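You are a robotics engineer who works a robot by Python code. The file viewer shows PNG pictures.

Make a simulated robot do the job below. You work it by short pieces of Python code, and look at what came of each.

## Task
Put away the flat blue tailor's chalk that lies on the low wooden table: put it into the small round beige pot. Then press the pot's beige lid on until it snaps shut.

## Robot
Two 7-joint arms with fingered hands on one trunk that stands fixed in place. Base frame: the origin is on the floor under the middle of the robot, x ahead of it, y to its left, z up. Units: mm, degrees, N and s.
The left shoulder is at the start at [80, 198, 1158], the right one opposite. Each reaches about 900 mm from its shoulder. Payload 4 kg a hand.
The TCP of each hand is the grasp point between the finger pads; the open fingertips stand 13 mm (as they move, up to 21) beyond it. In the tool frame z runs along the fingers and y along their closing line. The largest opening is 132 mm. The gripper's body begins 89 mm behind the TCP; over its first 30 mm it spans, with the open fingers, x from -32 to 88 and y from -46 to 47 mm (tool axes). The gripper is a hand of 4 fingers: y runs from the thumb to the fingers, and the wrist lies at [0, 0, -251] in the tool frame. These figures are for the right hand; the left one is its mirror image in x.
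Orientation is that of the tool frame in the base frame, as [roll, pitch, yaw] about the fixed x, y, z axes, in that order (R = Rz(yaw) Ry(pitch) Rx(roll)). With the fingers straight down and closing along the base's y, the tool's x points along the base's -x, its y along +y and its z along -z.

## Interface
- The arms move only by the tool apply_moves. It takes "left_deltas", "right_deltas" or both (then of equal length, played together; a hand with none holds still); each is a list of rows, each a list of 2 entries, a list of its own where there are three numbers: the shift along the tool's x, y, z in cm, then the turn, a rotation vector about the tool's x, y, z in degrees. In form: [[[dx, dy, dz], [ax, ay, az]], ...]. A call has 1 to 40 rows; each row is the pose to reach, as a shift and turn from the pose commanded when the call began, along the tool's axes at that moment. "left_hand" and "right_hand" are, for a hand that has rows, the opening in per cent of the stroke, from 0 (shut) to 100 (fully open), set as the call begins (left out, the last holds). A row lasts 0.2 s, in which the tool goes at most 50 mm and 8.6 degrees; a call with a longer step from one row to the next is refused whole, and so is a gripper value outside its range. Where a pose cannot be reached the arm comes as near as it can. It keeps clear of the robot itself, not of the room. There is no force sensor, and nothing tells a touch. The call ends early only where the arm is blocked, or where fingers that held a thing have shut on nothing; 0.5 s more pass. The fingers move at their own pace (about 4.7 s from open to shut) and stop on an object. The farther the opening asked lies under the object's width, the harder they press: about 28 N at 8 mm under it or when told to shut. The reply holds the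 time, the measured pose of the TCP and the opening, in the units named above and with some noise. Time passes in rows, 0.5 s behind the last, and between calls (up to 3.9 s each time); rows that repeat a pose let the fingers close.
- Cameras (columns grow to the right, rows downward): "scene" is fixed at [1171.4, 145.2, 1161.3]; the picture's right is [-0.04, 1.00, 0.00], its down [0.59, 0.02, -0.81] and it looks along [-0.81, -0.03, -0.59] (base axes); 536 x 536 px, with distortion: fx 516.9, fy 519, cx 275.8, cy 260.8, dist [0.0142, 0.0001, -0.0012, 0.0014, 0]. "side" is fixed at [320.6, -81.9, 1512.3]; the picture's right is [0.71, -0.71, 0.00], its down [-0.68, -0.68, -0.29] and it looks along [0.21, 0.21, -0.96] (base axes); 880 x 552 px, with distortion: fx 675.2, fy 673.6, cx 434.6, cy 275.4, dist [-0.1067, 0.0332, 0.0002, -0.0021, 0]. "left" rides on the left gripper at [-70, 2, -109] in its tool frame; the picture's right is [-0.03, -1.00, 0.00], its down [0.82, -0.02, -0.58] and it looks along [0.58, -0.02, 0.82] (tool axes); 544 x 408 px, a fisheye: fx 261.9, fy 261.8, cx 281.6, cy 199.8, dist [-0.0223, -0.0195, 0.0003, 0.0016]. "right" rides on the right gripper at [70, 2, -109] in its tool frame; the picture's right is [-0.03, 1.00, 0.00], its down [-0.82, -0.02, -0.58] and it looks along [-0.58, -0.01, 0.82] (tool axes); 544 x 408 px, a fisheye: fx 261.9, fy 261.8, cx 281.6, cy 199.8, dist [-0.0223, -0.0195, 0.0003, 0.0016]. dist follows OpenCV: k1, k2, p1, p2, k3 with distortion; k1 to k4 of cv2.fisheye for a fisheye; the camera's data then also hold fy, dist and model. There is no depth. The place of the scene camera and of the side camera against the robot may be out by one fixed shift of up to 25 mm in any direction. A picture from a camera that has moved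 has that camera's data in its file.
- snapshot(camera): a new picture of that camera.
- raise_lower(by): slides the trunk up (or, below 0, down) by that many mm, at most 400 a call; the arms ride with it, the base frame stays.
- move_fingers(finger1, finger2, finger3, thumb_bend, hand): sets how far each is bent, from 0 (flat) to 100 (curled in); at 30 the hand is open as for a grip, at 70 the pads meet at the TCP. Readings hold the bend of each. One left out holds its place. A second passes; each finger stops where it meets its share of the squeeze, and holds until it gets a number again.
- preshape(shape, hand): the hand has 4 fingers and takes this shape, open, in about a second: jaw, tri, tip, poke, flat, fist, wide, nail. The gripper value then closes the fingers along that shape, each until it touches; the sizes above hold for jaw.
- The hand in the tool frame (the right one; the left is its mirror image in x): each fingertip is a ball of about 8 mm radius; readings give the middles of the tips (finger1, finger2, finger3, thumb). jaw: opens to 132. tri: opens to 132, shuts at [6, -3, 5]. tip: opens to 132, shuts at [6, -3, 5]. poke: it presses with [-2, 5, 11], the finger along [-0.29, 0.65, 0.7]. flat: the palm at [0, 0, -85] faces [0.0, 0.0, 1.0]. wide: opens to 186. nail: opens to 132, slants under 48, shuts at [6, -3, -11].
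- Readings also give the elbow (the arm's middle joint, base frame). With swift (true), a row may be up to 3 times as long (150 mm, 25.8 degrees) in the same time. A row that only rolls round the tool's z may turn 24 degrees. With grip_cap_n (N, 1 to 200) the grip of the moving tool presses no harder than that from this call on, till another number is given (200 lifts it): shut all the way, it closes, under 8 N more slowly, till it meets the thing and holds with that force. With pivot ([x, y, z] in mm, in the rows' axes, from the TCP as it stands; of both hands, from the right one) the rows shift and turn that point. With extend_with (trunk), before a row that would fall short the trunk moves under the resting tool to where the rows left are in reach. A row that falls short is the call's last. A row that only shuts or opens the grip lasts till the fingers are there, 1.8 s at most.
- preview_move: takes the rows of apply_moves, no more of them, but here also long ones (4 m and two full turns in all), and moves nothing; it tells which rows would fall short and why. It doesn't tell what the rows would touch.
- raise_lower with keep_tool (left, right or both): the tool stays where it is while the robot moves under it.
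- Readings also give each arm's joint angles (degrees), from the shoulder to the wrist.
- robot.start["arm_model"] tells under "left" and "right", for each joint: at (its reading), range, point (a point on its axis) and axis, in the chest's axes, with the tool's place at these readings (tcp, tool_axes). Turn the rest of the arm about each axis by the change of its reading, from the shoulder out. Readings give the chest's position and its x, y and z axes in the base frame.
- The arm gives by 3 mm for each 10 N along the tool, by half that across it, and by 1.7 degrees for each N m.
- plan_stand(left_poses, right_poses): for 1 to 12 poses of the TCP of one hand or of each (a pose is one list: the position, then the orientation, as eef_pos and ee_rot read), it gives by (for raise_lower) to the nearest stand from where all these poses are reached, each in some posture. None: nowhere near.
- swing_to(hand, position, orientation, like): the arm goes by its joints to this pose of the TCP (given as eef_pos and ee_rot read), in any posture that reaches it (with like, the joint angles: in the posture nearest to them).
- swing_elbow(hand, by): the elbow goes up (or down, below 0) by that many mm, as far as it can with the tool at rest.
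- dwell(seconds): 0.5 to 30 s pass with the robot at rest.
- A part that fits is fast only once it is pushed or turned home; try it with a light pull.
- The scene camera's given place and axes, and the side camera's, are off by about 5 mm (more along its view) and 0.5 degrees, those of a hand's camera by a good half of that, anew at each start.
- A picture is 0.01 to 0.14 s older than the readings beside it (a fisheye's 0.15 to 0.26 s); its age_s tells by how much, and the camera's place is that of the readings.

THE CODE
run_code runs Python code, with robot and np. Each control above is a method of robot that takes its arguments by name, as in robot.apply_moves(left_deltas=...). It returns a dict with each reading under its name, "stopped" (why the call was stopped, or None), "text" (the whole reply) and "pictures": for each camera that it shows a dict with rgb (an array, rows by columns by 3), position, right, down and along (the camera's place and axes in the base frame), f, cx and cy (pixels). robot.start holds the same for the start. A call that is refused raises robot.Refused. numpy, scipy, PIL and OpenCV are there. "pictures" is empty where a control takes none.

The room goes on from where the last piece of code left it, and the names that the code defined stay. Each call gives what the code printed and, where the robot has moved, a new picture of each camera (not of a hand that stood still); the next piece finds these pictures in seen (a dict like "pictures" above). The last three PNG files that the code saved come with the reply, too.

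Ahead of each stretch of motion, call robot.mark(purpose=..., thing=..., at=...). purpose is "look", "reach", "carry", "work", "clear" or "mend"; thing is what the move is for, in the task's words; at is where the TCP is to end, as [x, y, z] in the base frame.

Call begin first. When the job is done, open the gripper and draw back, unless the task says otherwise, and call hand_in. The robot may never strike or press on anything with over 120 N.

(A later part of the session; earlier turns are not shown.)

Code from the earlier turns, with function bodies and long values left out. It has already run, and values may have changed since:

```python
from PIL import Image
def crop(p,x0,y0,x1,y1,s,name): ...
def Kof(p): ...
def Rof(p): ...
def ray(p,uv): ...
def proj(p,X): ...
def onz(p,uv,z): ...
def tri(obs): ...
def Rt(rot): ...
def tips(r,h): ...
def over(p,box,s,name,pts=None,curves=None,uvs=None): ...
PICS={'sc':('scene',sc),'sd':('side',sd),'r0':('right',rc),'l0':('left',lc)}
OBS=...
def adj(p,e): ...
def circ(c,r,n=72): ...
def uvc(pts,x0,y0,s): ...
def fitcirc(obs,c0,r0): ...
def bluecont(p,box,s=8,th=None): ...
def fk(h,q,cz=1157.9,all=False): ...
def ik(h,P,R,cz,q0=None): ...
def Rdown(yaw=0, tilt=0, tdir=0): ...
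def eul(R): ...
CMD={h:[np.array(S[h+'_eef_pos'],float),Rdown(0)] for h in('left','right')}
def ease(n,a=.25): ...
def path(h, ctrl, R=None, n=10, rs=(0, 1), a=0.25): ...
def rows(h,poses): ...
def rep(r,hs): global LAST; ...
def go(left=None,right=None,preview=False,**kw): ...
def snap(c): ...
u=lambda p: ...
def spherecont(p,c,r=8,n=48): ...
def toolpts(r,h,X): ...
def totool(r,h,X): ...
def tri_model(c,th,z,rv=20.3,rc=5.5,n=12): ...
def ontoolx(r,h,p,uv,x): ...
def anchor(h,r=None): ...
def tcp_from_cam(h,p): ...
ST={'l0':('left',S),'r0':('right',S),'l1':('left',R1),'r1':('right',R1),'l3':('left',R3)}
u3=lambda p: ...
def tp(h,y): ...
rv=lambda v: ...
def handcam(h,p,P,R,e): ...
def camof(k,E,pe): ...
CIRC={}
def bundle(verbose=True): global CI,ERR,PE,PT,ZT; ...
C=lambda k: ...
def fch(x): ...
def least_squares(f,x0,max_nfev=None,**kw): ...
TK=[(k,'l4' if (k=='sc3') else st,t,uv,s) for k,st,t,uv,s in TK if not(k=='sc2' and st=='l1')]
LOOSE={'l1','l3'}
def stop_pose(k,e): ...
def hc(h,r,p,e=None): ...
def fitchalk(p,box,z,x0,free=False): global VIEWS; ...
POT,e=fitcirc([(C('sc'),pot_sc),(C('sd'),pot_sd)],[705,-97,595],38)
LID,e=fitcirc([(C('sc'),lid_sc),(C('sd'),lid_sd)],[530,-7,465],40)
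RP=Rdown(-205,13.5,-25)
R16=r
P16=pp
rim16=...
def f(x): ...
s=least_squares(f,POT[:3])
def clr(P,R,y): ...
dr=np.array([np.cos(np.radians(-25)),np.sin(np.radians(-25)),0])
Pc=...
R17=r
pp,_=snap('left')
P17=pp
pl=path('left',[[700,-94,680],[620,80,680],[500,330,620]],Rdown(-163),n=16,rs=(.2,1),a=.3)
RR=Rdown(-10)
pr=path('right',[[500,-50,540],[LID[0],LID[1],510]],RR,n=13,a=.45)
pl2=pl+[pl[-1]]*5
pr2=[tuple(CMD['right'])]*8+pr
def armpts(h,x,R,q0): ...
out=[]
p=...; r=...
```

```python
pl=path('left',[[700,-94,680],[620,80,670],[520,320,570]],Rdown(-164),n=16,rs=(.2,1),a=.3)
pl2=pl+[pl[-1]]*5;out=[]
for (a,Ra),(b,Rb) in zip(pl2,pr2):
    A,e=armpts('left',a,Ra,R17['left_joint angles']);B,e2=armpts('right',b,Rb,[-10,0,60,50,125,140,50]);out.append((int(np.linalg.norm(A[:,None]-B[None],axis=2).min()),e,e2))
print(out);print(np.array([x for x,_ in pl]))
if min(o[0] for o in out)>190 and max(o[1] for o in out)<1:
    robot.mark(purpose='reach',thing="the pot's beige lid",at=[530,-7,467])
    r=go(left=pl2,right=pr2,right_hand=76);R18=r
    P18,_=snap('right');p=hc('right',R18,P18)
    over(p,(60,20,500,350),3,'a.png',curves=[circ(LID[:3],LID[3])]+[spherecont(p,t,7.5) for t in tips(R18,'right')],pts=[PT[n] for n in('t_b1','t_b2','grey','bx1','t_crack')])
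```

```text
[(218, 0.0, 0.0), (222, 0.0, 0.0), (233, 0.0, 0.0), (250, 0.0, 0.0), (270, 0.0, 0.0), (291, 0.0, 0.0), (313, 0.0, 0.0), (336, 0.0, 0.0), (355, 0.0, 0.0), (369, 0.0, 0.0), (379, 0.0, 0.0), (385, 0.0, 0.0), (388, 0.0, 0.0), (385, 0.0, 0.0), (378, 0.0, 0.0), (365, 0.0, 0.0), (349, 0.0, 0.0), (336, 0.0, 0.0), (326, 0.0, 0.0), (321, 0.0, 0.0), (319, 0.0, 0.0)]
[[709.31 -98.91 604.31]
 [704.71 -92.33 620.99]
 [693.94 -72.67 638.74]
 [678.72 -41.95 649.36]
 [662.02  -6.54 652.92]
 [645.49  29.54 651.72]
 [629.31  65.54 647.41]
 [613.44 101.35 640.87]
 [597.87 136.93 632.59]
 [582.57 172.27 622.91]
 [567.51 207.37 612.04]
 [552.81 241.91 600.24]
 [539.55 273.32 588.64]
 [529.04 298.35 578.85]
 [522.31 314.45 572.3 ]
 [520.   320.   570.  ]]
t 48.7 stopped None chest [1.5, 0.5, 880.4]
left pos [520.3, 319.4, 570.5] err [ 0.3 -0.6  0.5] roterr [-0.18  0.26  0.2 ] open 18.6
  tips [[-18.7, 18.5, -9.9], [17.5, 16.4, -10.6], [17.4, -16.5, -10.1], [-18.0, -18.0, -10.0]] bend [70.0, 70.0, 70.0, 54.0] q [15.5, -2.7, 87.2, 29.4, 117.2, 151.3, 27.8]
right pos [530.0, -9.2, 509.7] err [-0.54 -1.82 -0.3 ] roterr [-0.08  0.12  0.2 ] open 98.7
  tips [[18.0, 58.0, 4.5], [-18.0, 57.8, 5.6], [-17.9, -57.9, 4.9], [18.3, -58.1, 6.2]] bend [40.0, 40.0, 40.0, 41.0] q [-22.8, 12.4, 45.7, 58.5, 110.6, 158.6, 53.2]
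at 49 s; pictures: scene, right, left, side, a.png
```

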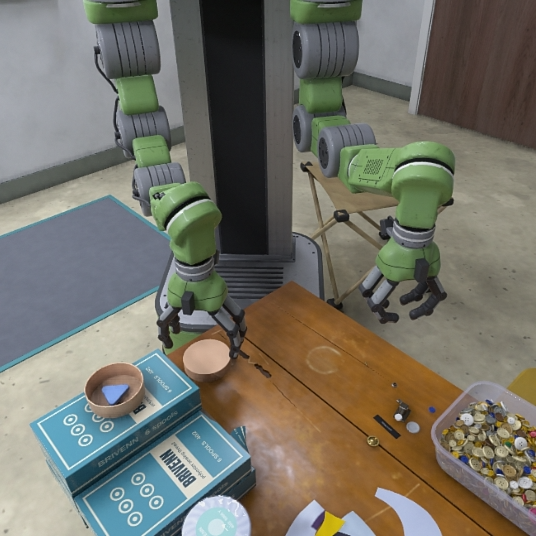

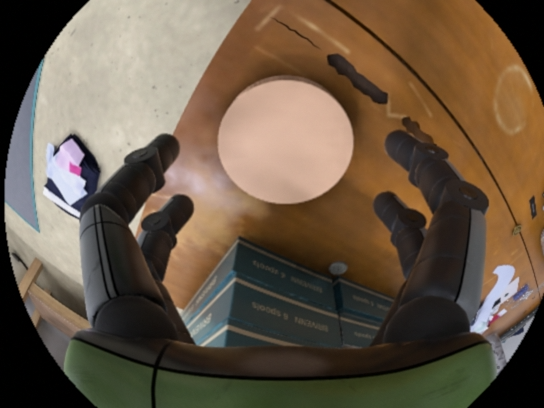

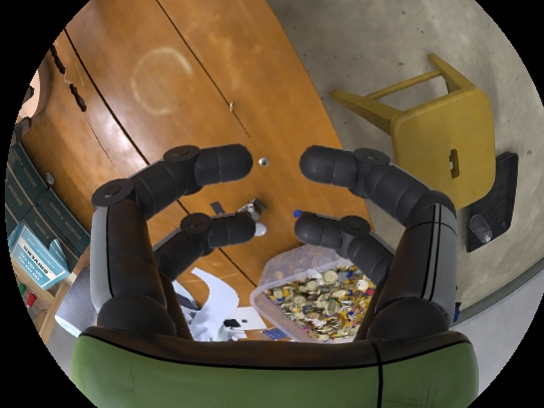

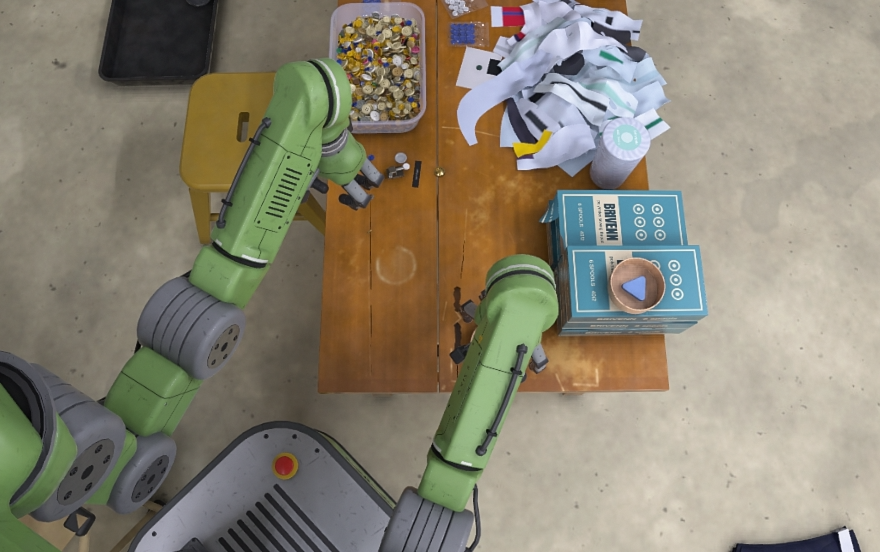

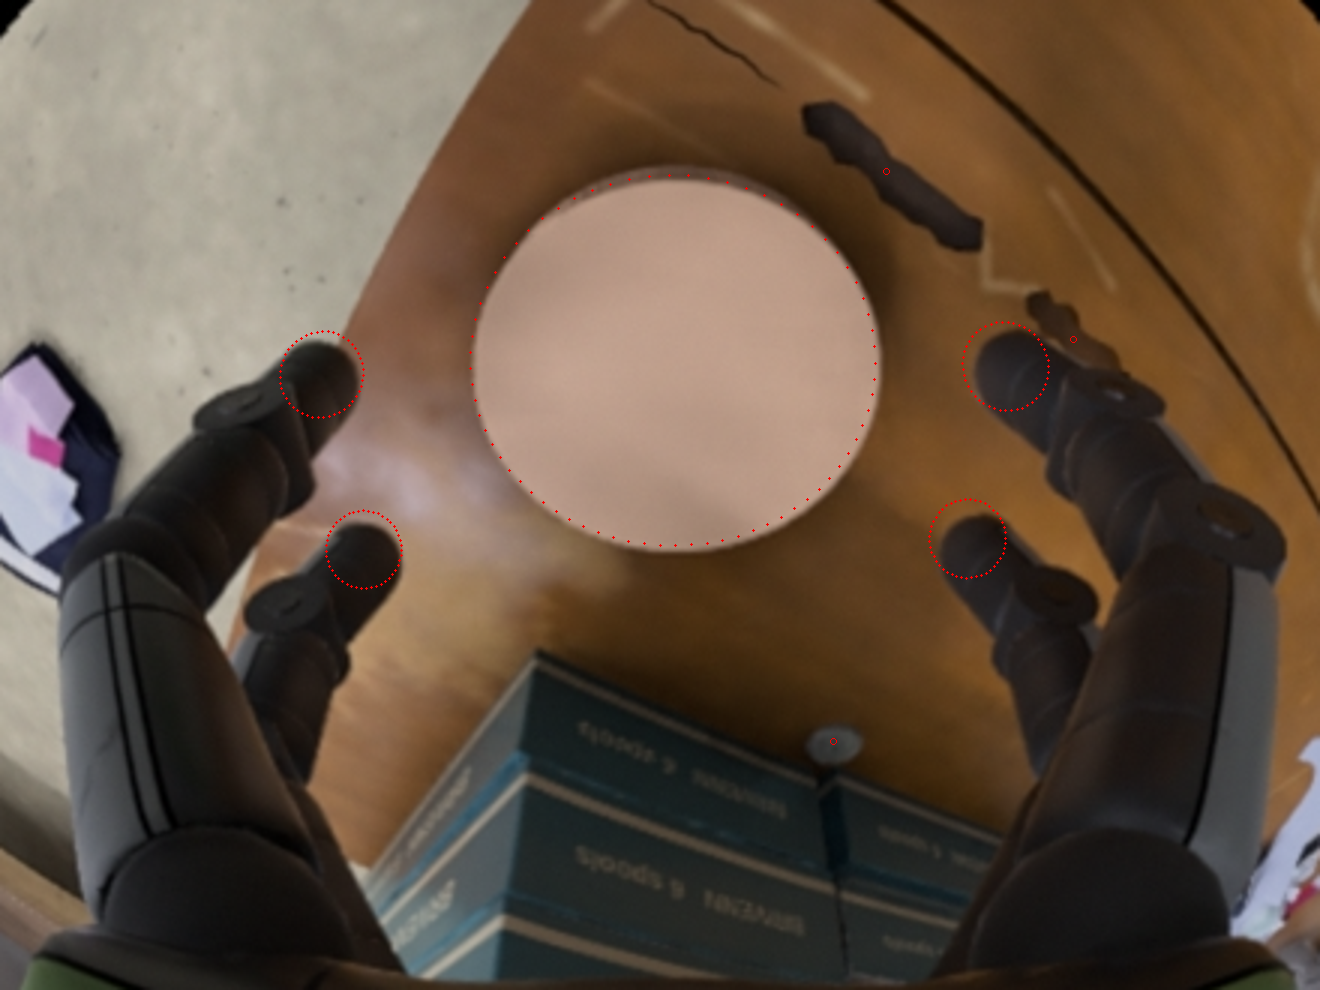

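```python
from scipy.ndimage import map_coordinates, gaussian_filter1d
def edges(p,c,r,w=4,n=72,keep=None,feat=lambda a:a.sum(-1),sign=-1):
    uv=proj(p,circ(c,r,n));t=np.roll(uv,-1,0)-np.roll(uv,1,0);nn=np.c_[t[:,1],-t[:,0]];nn/=np.linalg.norm(nn,axis=1)[:,None]
    if ((uv-uv.mean(0))*nn).sum()<0: nn=-nn
    F=feat(p['rgb'].astype(float));s=np.arange(-w,w+.01,.1);out=[]
    for i in range(n):
        if keep and not keep(uv[i],360*i/n): continue
        q=uv[i]+s[:,None]*nn[i];v=map_coordinates(F,[q[:,1],q[:,0]],order=1);g=sign*gaussian_filter1d(v,5,order=1,mode='nearest');out.append(q[np.argmax(g)])
    return np.array(out)
P18s=dict(seen);PICS['r18']=('right',P18);ST['r18']=('right',R18);LOOSE.add('r18');PE['r18']=np.zeros(6)
for t,q in zip(tp('right',57.9),[(1017,373),(978,555),(364,561),(318,383)]): TK.append(('r18','r18',t+[0,0,.2],uvc(q,60,20,3),.7))
OBS['grey']['r18']=tuple(uvc((833,744),60,20,3));OBS['gold']['r18']=(517,229)
OBS['t_b1a']={'r18':tuple(uvc((810,108),60,20,3)),'sd':tuple(uvc((71,537),440,220,4)),'sc':tuple(uvc((843,178),20,300,4))}
OBS['t_b1b']={'r18':tuple(uvc((981,247),60,20,3)),'sd':tuple(uvc((70,412),440,220,4)),'sc':tuple(uvc((915,234),20,300,4))}
OBS.pop('lid',None)
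e18=edges(C('r18'),LID[:3],LID[3],5)
CIRC['lid']=(LID,{'r18':e18,'sc':edges(C('sc'),LID[:3],LID[3],1.5,36),'sd':edges(C('sd'),LID[:3],LID[3],1.5,36),'r0':edges(C('r0'),LID[:3],LID[3],2,36)})
bundle()
p=C('r18');over(p,(60,20,500,350),3,'a.png',uvs=e18,curves=[circ([*CI['lid'][:2],ZT+.7],CI['lid'][3])]+[spherecont(p,t,7.5) for t in (lambda P,R:P+tp('right',57.9)@R.T)(*stop_pose('r18',PE['r18']))])
p=C('r1');over(p,(60,100,500,300),3,'b.png',curves=[spherecont(p,t,7.5) for t in (lambda P,R:P+tp('right',74.1)@R.T)(*stop_pose('r1',PE['r1']))])
print(fk('right',R18['right_joint angles'],R18['chest position'][2])[0],tcp_from_cam('right',P18))
```

```text
cost 81.29305072179925 ZT 448.8605298028074 shift [  2.68  -1.38 -10.37]
{'scene': array([-1.27, 12.57,  5.46,  0.19, -0.16,  0.4 ]), 'side': array([ 3.17,  1.97,  8.63, -0.11, -0.24,  0.23]), 'right': array([-4.68, -0.39,  0.24,  0.32, -0.06, -0.23]), 'left': array([ 0.52, -3.18, -0.47,  0.07,  0.27, -0.05])}
{'l0': array([ 0.37, -1.26, -0.22,  0.01,  0.01, -0.14]), 'r0': array([ 0.33,  1.29,  0.43, -0.  ,  0.01, -0.02]), 'l1': array([ 0.66, -0.23, -0.73,  0.08,  0.02,  0.09]), 'r1': array([-0.18, -0.61,  0.64, -0.04, -0.  , -0.02]), 'l3': array([-0.55,  0.24,  1.51,  0.05,  0.09,  0.04]), 'l4': array([-0.51,  0.58, -0.97,  0.04, -0.03,  0.1 ]), 'r18': array([-0.24,  0.08,  0.14, -0.19, -0.17,  0.03])}
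{'lid': array([530.39,  -7.78, 469.47,  42.62])}
sc {'t_corner': [-0.5, -0.1], 't_crack': [-1.0, -0.4], 't_b1': [0.0, 0.0], 't_b2': [-0.1, -0.1], 'blue': [-0.0, 0.1], 'eye': [0.1, -0.1], 'gold': [-0.2, 0.0], 't_label': [-0.1, -0.1], 'bx1': [-0.2, 0.1], 'bx2': [0.5, -0.0], 'bx3': [-0.1, 0.0], 'bx4': [-0.2, 0.0], 'knob': [0.1, -0.0], 'gb': [0.1, 0.2], 't_lc': [-0.2, 0.0], 't_lc2': [0.2, 0.1], 't_lc3': [-0.1, 0.4], 't_lc4': [0.3, -0.0], 't_b1a': [0.7, 0.1], 't_b1b': [-0.0, 0.3]}
sd {'t_corner': [0.4, 0.1], 't_crack': [-0.2, -0.1], 't_b1': [0.0, -0.2], 't_b2': [0.1, 0.2], 'blue': [0.1, 0.1], 'eye': [0.3, -0.1], 'gold': [-0.3, 0.2], 't_label': [0.0, -0.2], 'bx1': [-0.3, 0.1], 'bx2': [0.2, -0.1], 'bx3': [-0.1, -0.0], 'bx4': [-0.1, 0.1], 't_c2': [-0.7, 0.0], 'grey': [0.5, 0.4], 'knob': [0.2, -0.1], 'gb': [0.0, 0.2], 't_lc': [-0.2, 0.3], 'pin': [-0.3, -0.2], 't_lc2': [-0.1, 0.0], 't_lc3': [0.0, -0.1], 't_lc4': [0.1, 0.1], 't_b1a': [0.0, -0.5], 't_b1b': [-0.1, -0.1]}
r0 {'t_corner': [1.3, -0.0], 't_crack': [0.7, 1.3], 't_b1': [0.1, -0.3], 'blue': [-0.0, -0.4], 'eye': [-0.2, -0.4], 'bx1': [0.0, 0.3], 'bx2': [-0.7, 0.0], 'bx4': [0.3, 0.0], 't_c2': [-0.8, 1.0], 'grey': [-0.0, -0.2]}
l0 {'t_corner': [-0.4, 0.2], 't_crack': [0.2, 0.7], 't_b1': [0.3, -0.0], 't_b2': [-0.4, -0.2], 'pin': [0.1, -0.4]}
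l1 {'blue': [0.0, 0.1], 'eye': [0.0, 0.1], 'knob': [-0.2, -0.3], 'gb': [-0.2, -0.3], 't_lc': [0.3, 0.5], 'pin': [-0.0, -0.0]}
l3 {'gold': [0.1, 0.1], 'knob': [-0.0, 0.3], 'gb': [-0.0, 0.1], 't_lc': [0.0, -0.2], 'pin': [0.0, -0.1], 't_lc2': [-0.0, -0.2], 't_lc3': [-0.0, -0.1], 't_lc4': [0.0, 0.1]}
l4 {'gold': [0.1, -0.0], 'knob': [0.1, -0.1], 'gb': [0.2, 0.3], 't_lc': [-0.2, 0.1], 'pin': [-0.0, -0.1], 't_lc2': [-0.1, 0.1], 't_lc3': [0.1, -0.1], 't_lc4': [-0.1, -0.2]}
r18 {'gold': [-0.3, 0.3], 'grey': [0.4, 0.0], 't_b1a': [-0.3, -0.1], 't_b1b': [-0.1, -0.1]}
tips scr0 [[0.2, -0.6], [0.0, 0.1], [-0.3, -0.2], [0.0, -0.2]]
tips scl0 [[0.7, 0.2], [-0.5, 0.3]]
tips sdl0 [[-1.5, -0.8], [-1.6, -0.4]]
tips sdr0 [[1.4, 0.8], [1.1, 0.2]]
tips l1l1 [[0.3, 0.5], [0.4, 0.2], [-0.6, -0.1], [-0.5, 0.2]]
tips l3l3 [[-0.0, -0.0], [0.1, 0.4], [-0.1, -0.0], [0.5, -0.2]]
tips sc2r1 [[-0.1, -0.3], [0.0, 0.3], [0.5, 0.2], [0.2, 0.5]]
tips sc3l4 [[-0.1, -0.5], [-0.0, -0.3], [-0.0, -0.0]]
tips l4l4 [[-0.2, -0.2], [-0.1, 0.2], [-0.3, -0.2], [0.3, -0.4]]
tips r18r18 [[-0.3, 0.3], [0.1, -1.5], [-0.1, -0.5], [0.2, 1.1]]
circ lidr18 [np.float64(0.0), np.float64(0.34)]
circ lidsc [np.float64(-0.05), np.float64(0.29)]
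circ lidsd [np.float64(-0.05), np.float64(0.33)]
circ lidr0 [np.float64(0.3), np.float64(0.67)]
[528.95  -9.59 511.39] (array([529.95,  -8.94, 512.73]), array([-179.78,   -0.06,  170.25]))
at 49 s; pictures: a.png, b.png
```

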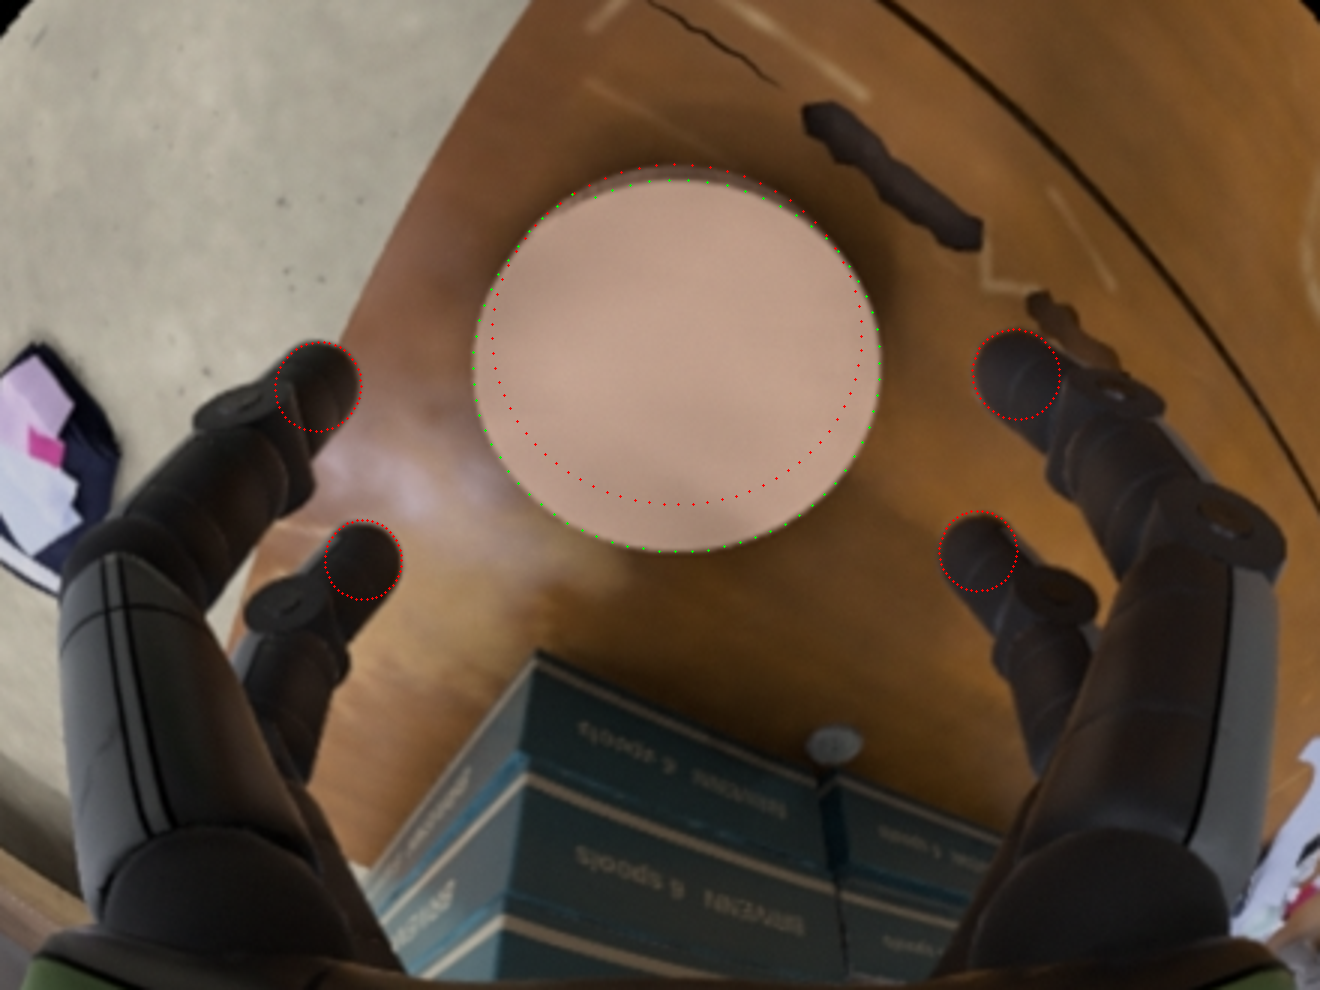

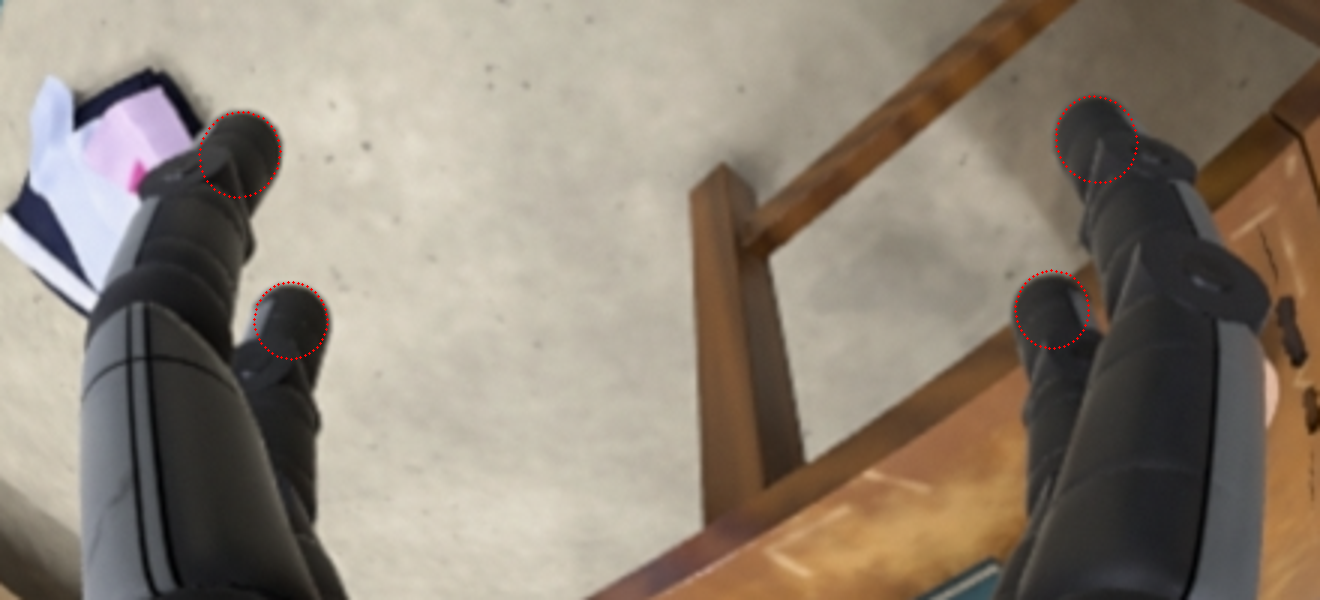

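```python
LID=CI['lid'].copy();CMD['right'][0]=np.array([529.8,-8.9,510.4])
r=go(right=path('right',[[LID[0],LID[1],467.3]],n=6,a=.5))
Pc,Rc=CMD['right']
r=go(right=[(Pc,Rc)],right_hand=0,grip_cap_n=25);R19=r
P19,_=snap('right');p=hc('right',R19,P19)
over(p,(110,60,470,320),4,'a.png',curves=[circ(LID[:3],LID[3])]+[spherecont(p,t,7.5) for t in tips(R19,'right')])
```

```text
t 50.2 stopped None chest [2.5, 0.8, 881.0]
right pos [530.2, -7.7, 467.5] err [-0.19  0.08  0.2 ] roterr [-0.08  0.12  0.1 ] open 98.7
  tips [[18.0, 58.0, 4.5], [-18.0, 57.8, 5.6], [-17.9, -57.9, 4.9], [18.3, -58.1, 6.2]] bend [40.0, 40.0, 40.0, 41.0] q [-23.0, 13.7, 36.4, 62.1, 120.5, 147.0, 63.4]
t 52.2 stopped None chest [2.5, 0.9, 881.0]
right pos [530.2, -7.6, 467.8] err [-0.19  0.18  0.5 ] roterr [-0.08  0.12  0.2 ] open 68.3
  tips [[17.6, 41.2, 5.0], [-18.1, 40.7, 5.1], [-17.9, -43.5, 5.4], [19.2, -43.5, 5.1]] bend [50.0, 50.0, 49.0, 49.0] q [-23.0, 13.7, 36.4, 62.1, 120.5, 147.0, 63.4]
at 52 s; pictures: scene, right, side, a.png
```

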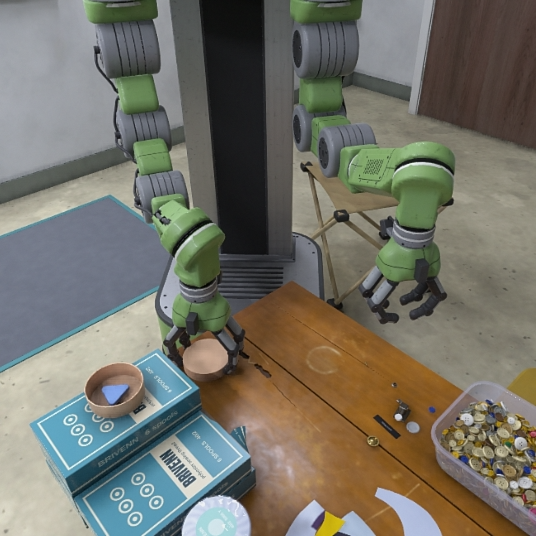

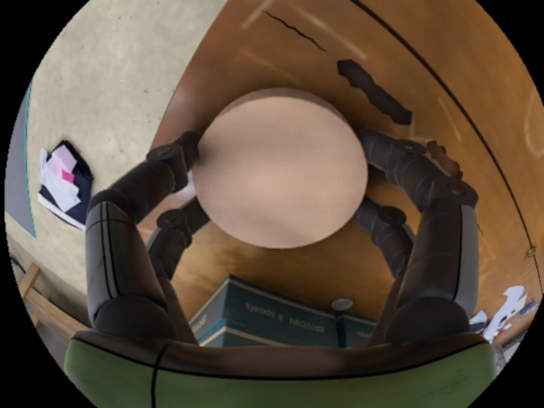

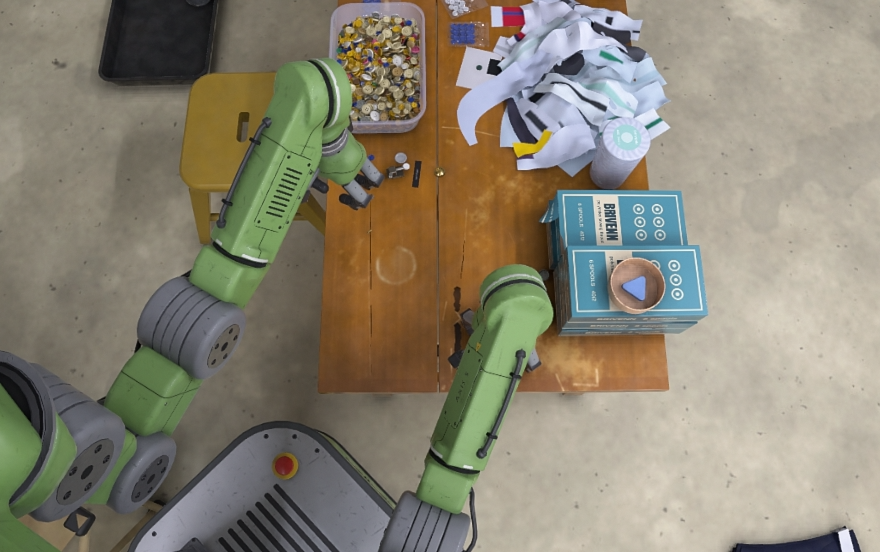

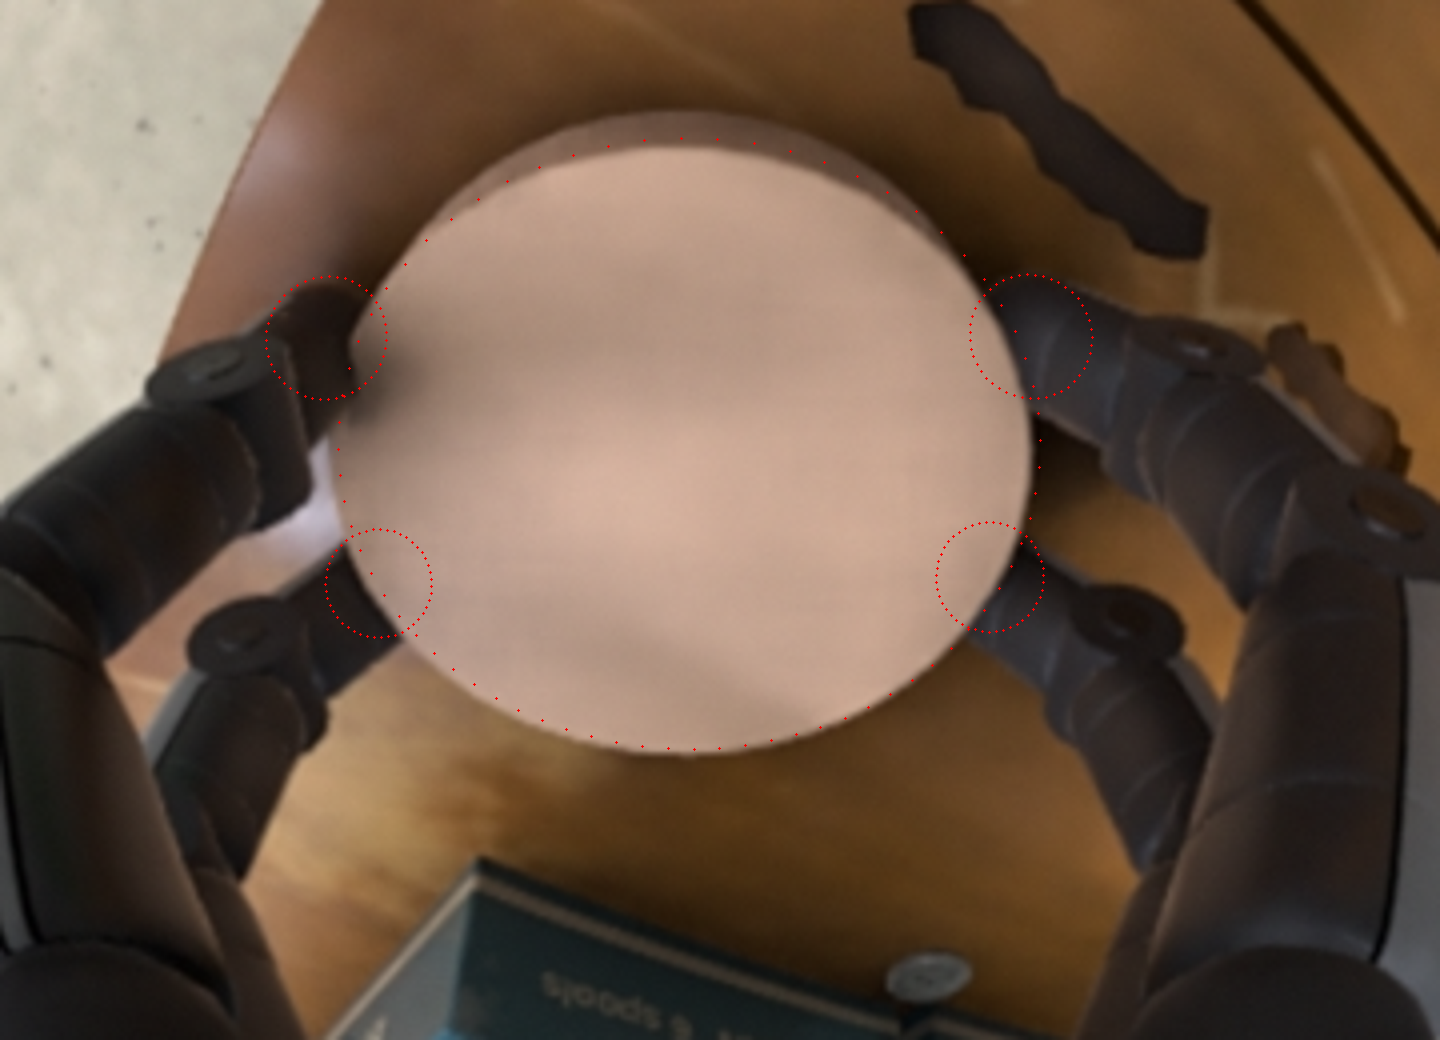

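```python
def bright(p,g=.55): q=dict(p);q['rgb']=np.clip((p['rgb']/255.)**g*255,0,255).astype(np.uint8);return q
P19s=dict(seen)
print('DIP now',ontoolx(R19,'right',p,uvc([(1200,352),(214,371)],110,60,4),26.7),ontoolx(R19,'right',p,uvc([(1128,620),(246,636)],110,60,4),-9.3))
print('DIP 58',ontoolx(R18,'right',hc('right',R18,P18),uvc([(1113,398),(241,405)],60,20,3),26.7),ontoolx(R18,'right',hc('right',R18,P18),uvc([(1058,597),(286,605)],60,20,3),-9.3))
e19=edges(p,LID[:3]+[1,-1,0],LID[3],4)
def lidfit(p,e,x0,r=None):
    r=r or LID[3]
    s=least_squares(lambda x:np.linalg.norm(onz(p,e,x[2])[:,:2]-x[:2],axis=1)-r,x0,loss='soft_l1',f_scale=.2);return s.x,np.median(np.abs(s.fun))
x,e=lidfit(p,e19,LID[:3]);LT=totool(R19,'right',x);print(x,e,LT)
W=Image.new('RGB',(1600,1200));cv=[spherecont(p,t,7.5,24) for t in tips(R19,'right')]
W.paste(over(bright(p),(135,110,235,260),8,None,curves=cv),(0,0));W.paste(over(bright(p),(335,110,435,260),8,None,curves=cv),(800,0));W.save('a.png')
q=adj(P19s['scene'],ERR['scene']);over(bright(q,.7),(155,305,265,395),12,'b.png',curves=[spherecont(q,t,7.5,16) for t in tips(R19,'right')])
```

```text
DIP now [[ 26.7   51.59 -18.39]
 [ 26.7  -46.47 -19.46]] [[ -9.3   52.09 -15.91]
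 [ -9.3  -53.63 -16.66]]
DIP 58 [[ 26.7   60.23 -21.71]
 [ 26.7  -57.83 -19.5 ]] [[ -9.3   62.19 -19.52]
 [ -9.3  -62.01 -18.84]]
[531.09  -9.1  469.61] 0.09394504947459126 [-1.13 -1.33 -1.81]
at 52 s; pictures: a.png, b.png
```

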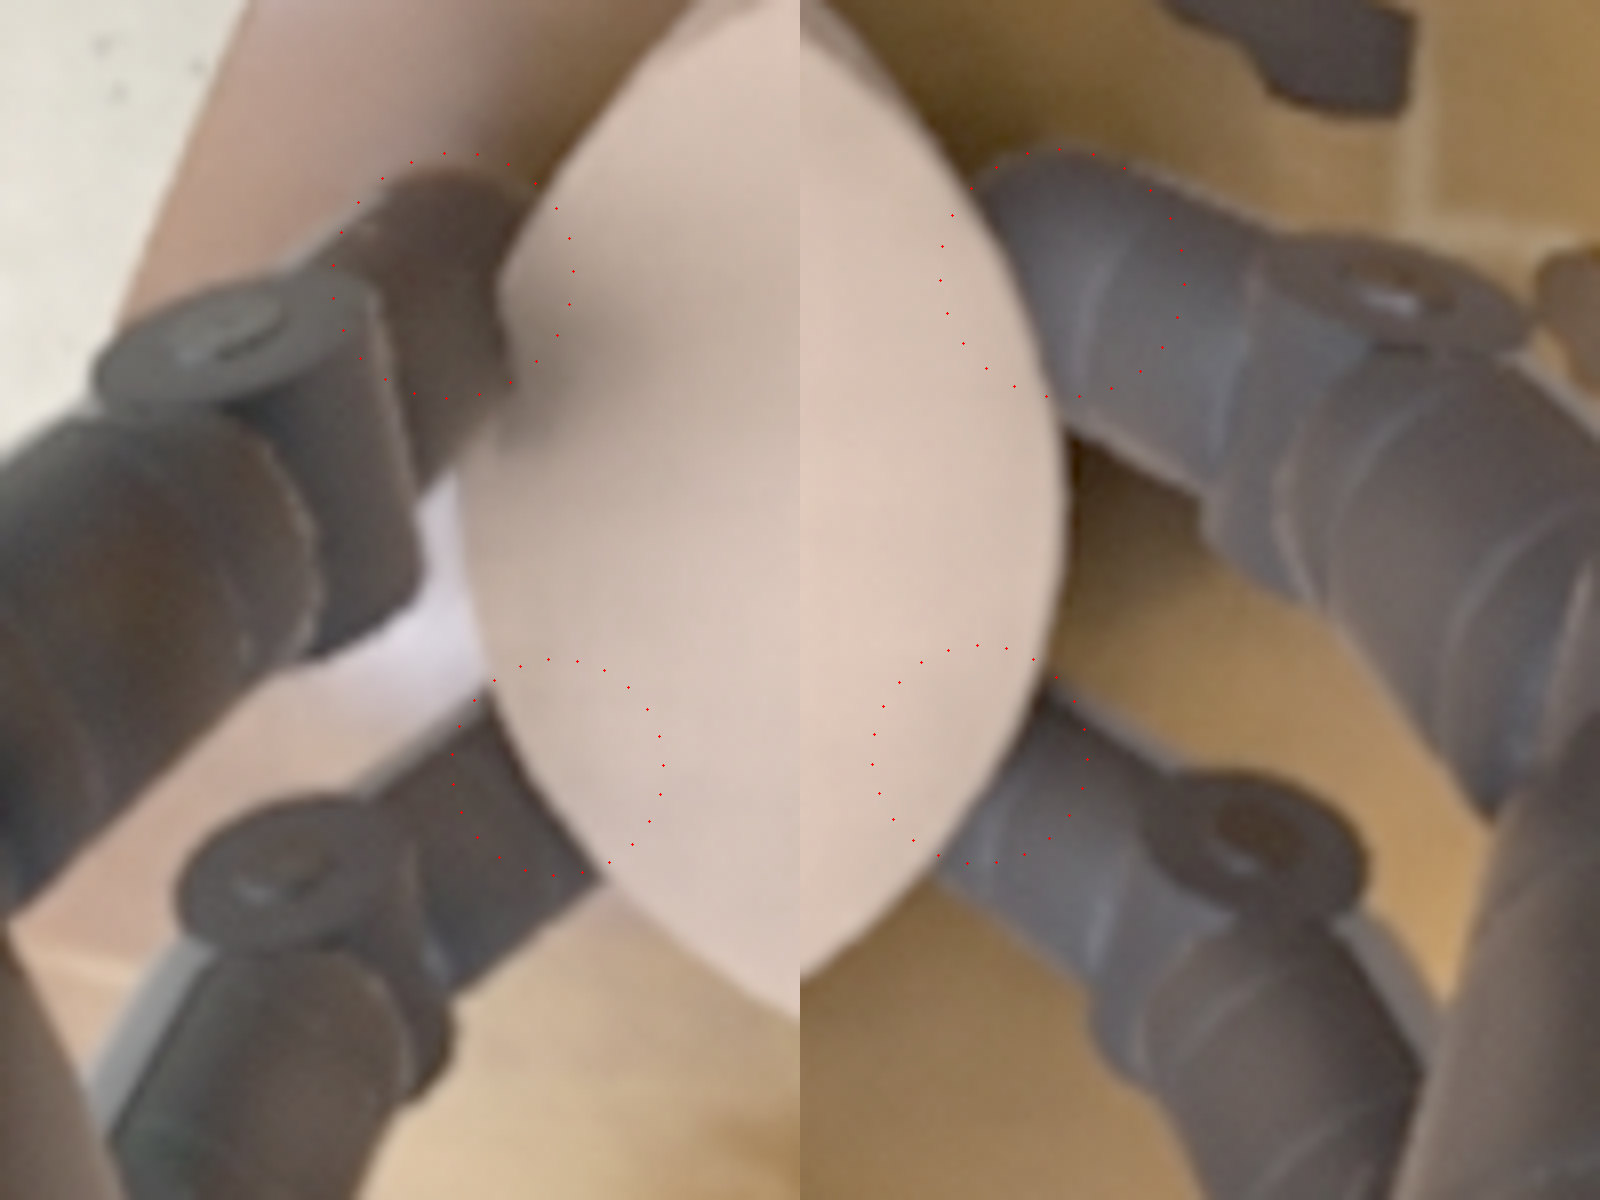

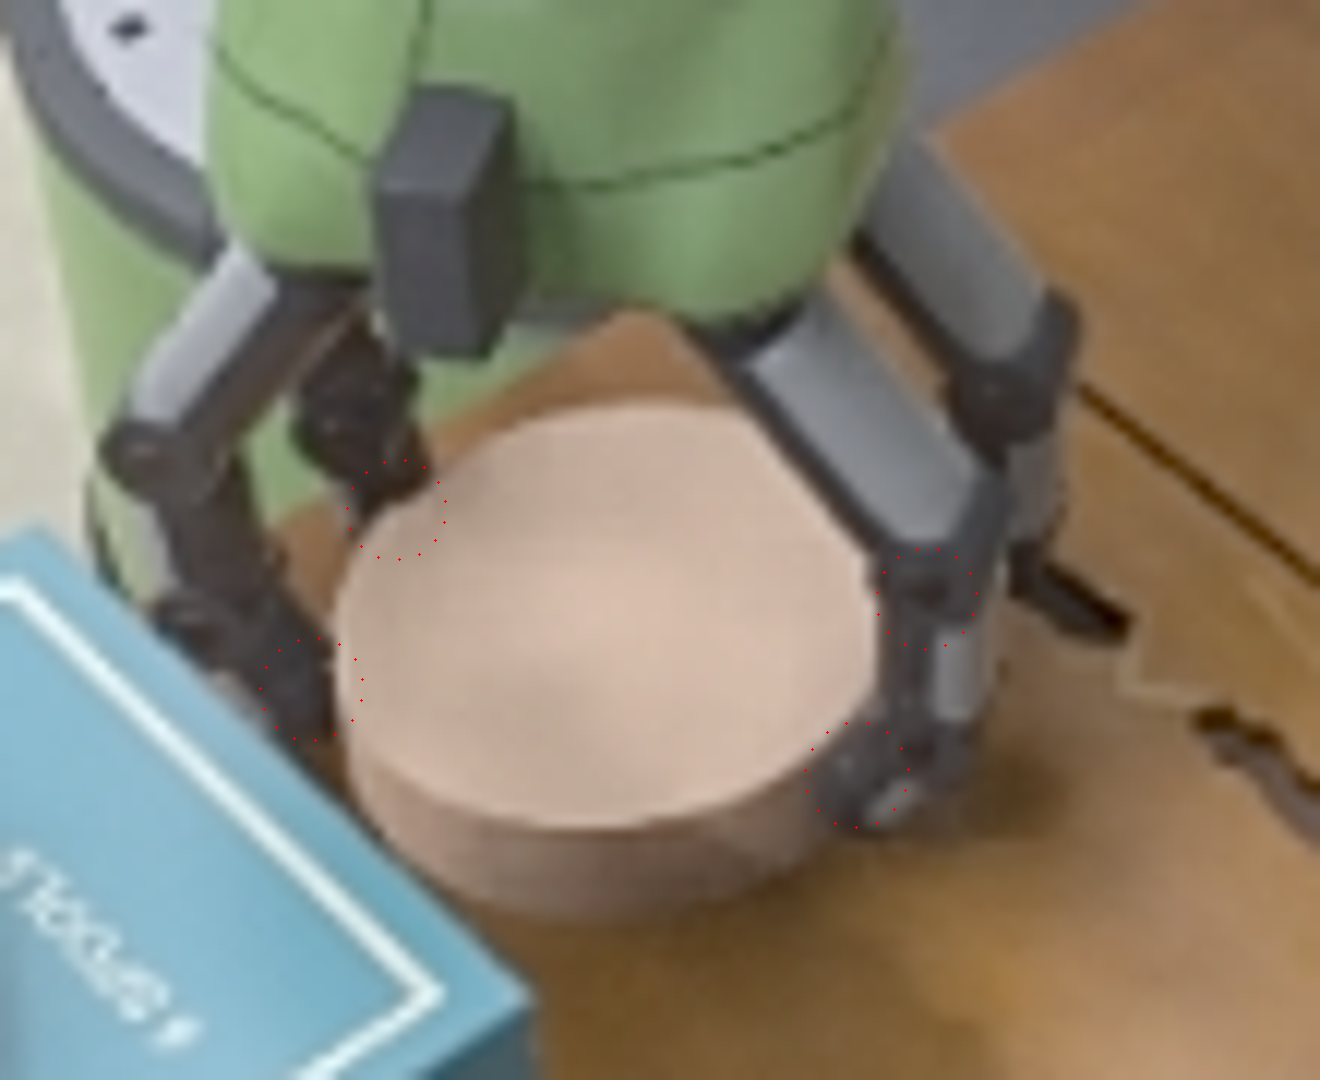

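```python
PX=np.array([708.3,-98.2,599.0]);hov=PX-RR@[LT[0],LT[1],0]+[0,0,18.2+24]
pr=path('right',[[528,-8,660],[590,-42,675],hov],n=17,a=.4)
q0=R19['right_joint angles']
for x,R in pr:
    q0,e=ik('right',x,R,881,q0);d=x[:2]-[614,-63];a,b=d@[.707,.707],d@[.707,-.707]
    print(x,e,'box gap',round(np.hypot(min(a,0),min(b,0))-43),'lid bottom',round(x[2]-18),'pot gap',round(np.linalg.norm(x[:2]-PX[:2])-82))
print(robot.preview_move(right_deltas=rows('right',pr+[(hov-[0,0,z],RR) for z in(20,40,55)]))['text'])
p17=hc('left',R17,P17);over(p17,(130,0,510,270),4,'a.png',pts=[PT[n] for n in('bx1','bx2','bx3','bx4','t_c2','grey')])
p16=hc('left',R16,P16);over(p16,(130,0,510,270),4,'b.png',pts=[PT[n] for n in('bx1','bx2','bx3','bx4','t_c2','grey')])
```

```text
[530.36  -7.78 470.53] 0.0 box gap 57 lid bottom 453 pot gap 118
[530.33  -7.84 480.03] 0.0 box gap 57 lid bottom 462 pot gap 118
[530.53  -8.07 495.31] 0.0 box gap 57 lid bottom 477 pot gap 117
[531.33  -8.66 515.54] 0.0 box gap 56 lid bottom 498 pot gap 116
[533.3   -9.91 539.56] 0.0 box gap 54 lid bottom 522 pot gap 114
[537.23 -12.21 565.9 ] 0.0 box gap 49 lid bottom 548 pot gap 109
[544.14 -16.06 592.67] 0.0 box gap 41 lid bottom 575 pot gap 102
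[555.37 -22.11 617.58] 0.0 box gap 28 lid bottom 600 pot gap 89
[572.38 -30.99 637.89] 0.0 box gap 10 lid bottom 620 pot gap 70
[594.62 -42.3  650.41] 0.0 box gap -15 lid bottom 632 pot gap 45
[619.21 -54.52 655.13] 0.0 box gap -41 lid bottom 637 pot gap 17
[643.22 -66.24 654.64] 0.0 box gap -43 lid bottom 637 pot gap -9
[664.79 -76.6  651.56] 0.0 box gap -43 lid bottom 634 pot gap -33
[682.75 -85.13 647.73] 0.0 box gap -43 lid bottom 630 pot gap -53
[696.23 -91.47 644.31] 0.0 box gap -43 lid bottom 626 pot gap -68
[704.59 -95.38 642.01] 0.0 box gap -43 lid bottom 624 pot gap -77
[707.42 -96.7  641.2 ] 0.0 box gap -43 lid bottom 623 pot gap -80
every row is in reach
right fingertips at the last pose, as now bent (base frame): [[697.0, -52.0, 581.0], [732.0, -58.0, 581.0], [717.0, -142.0, 581.0], [681.0, -135.0, 581.0]]
at 52 s; pictures: scene, side, a.png, b.png
```

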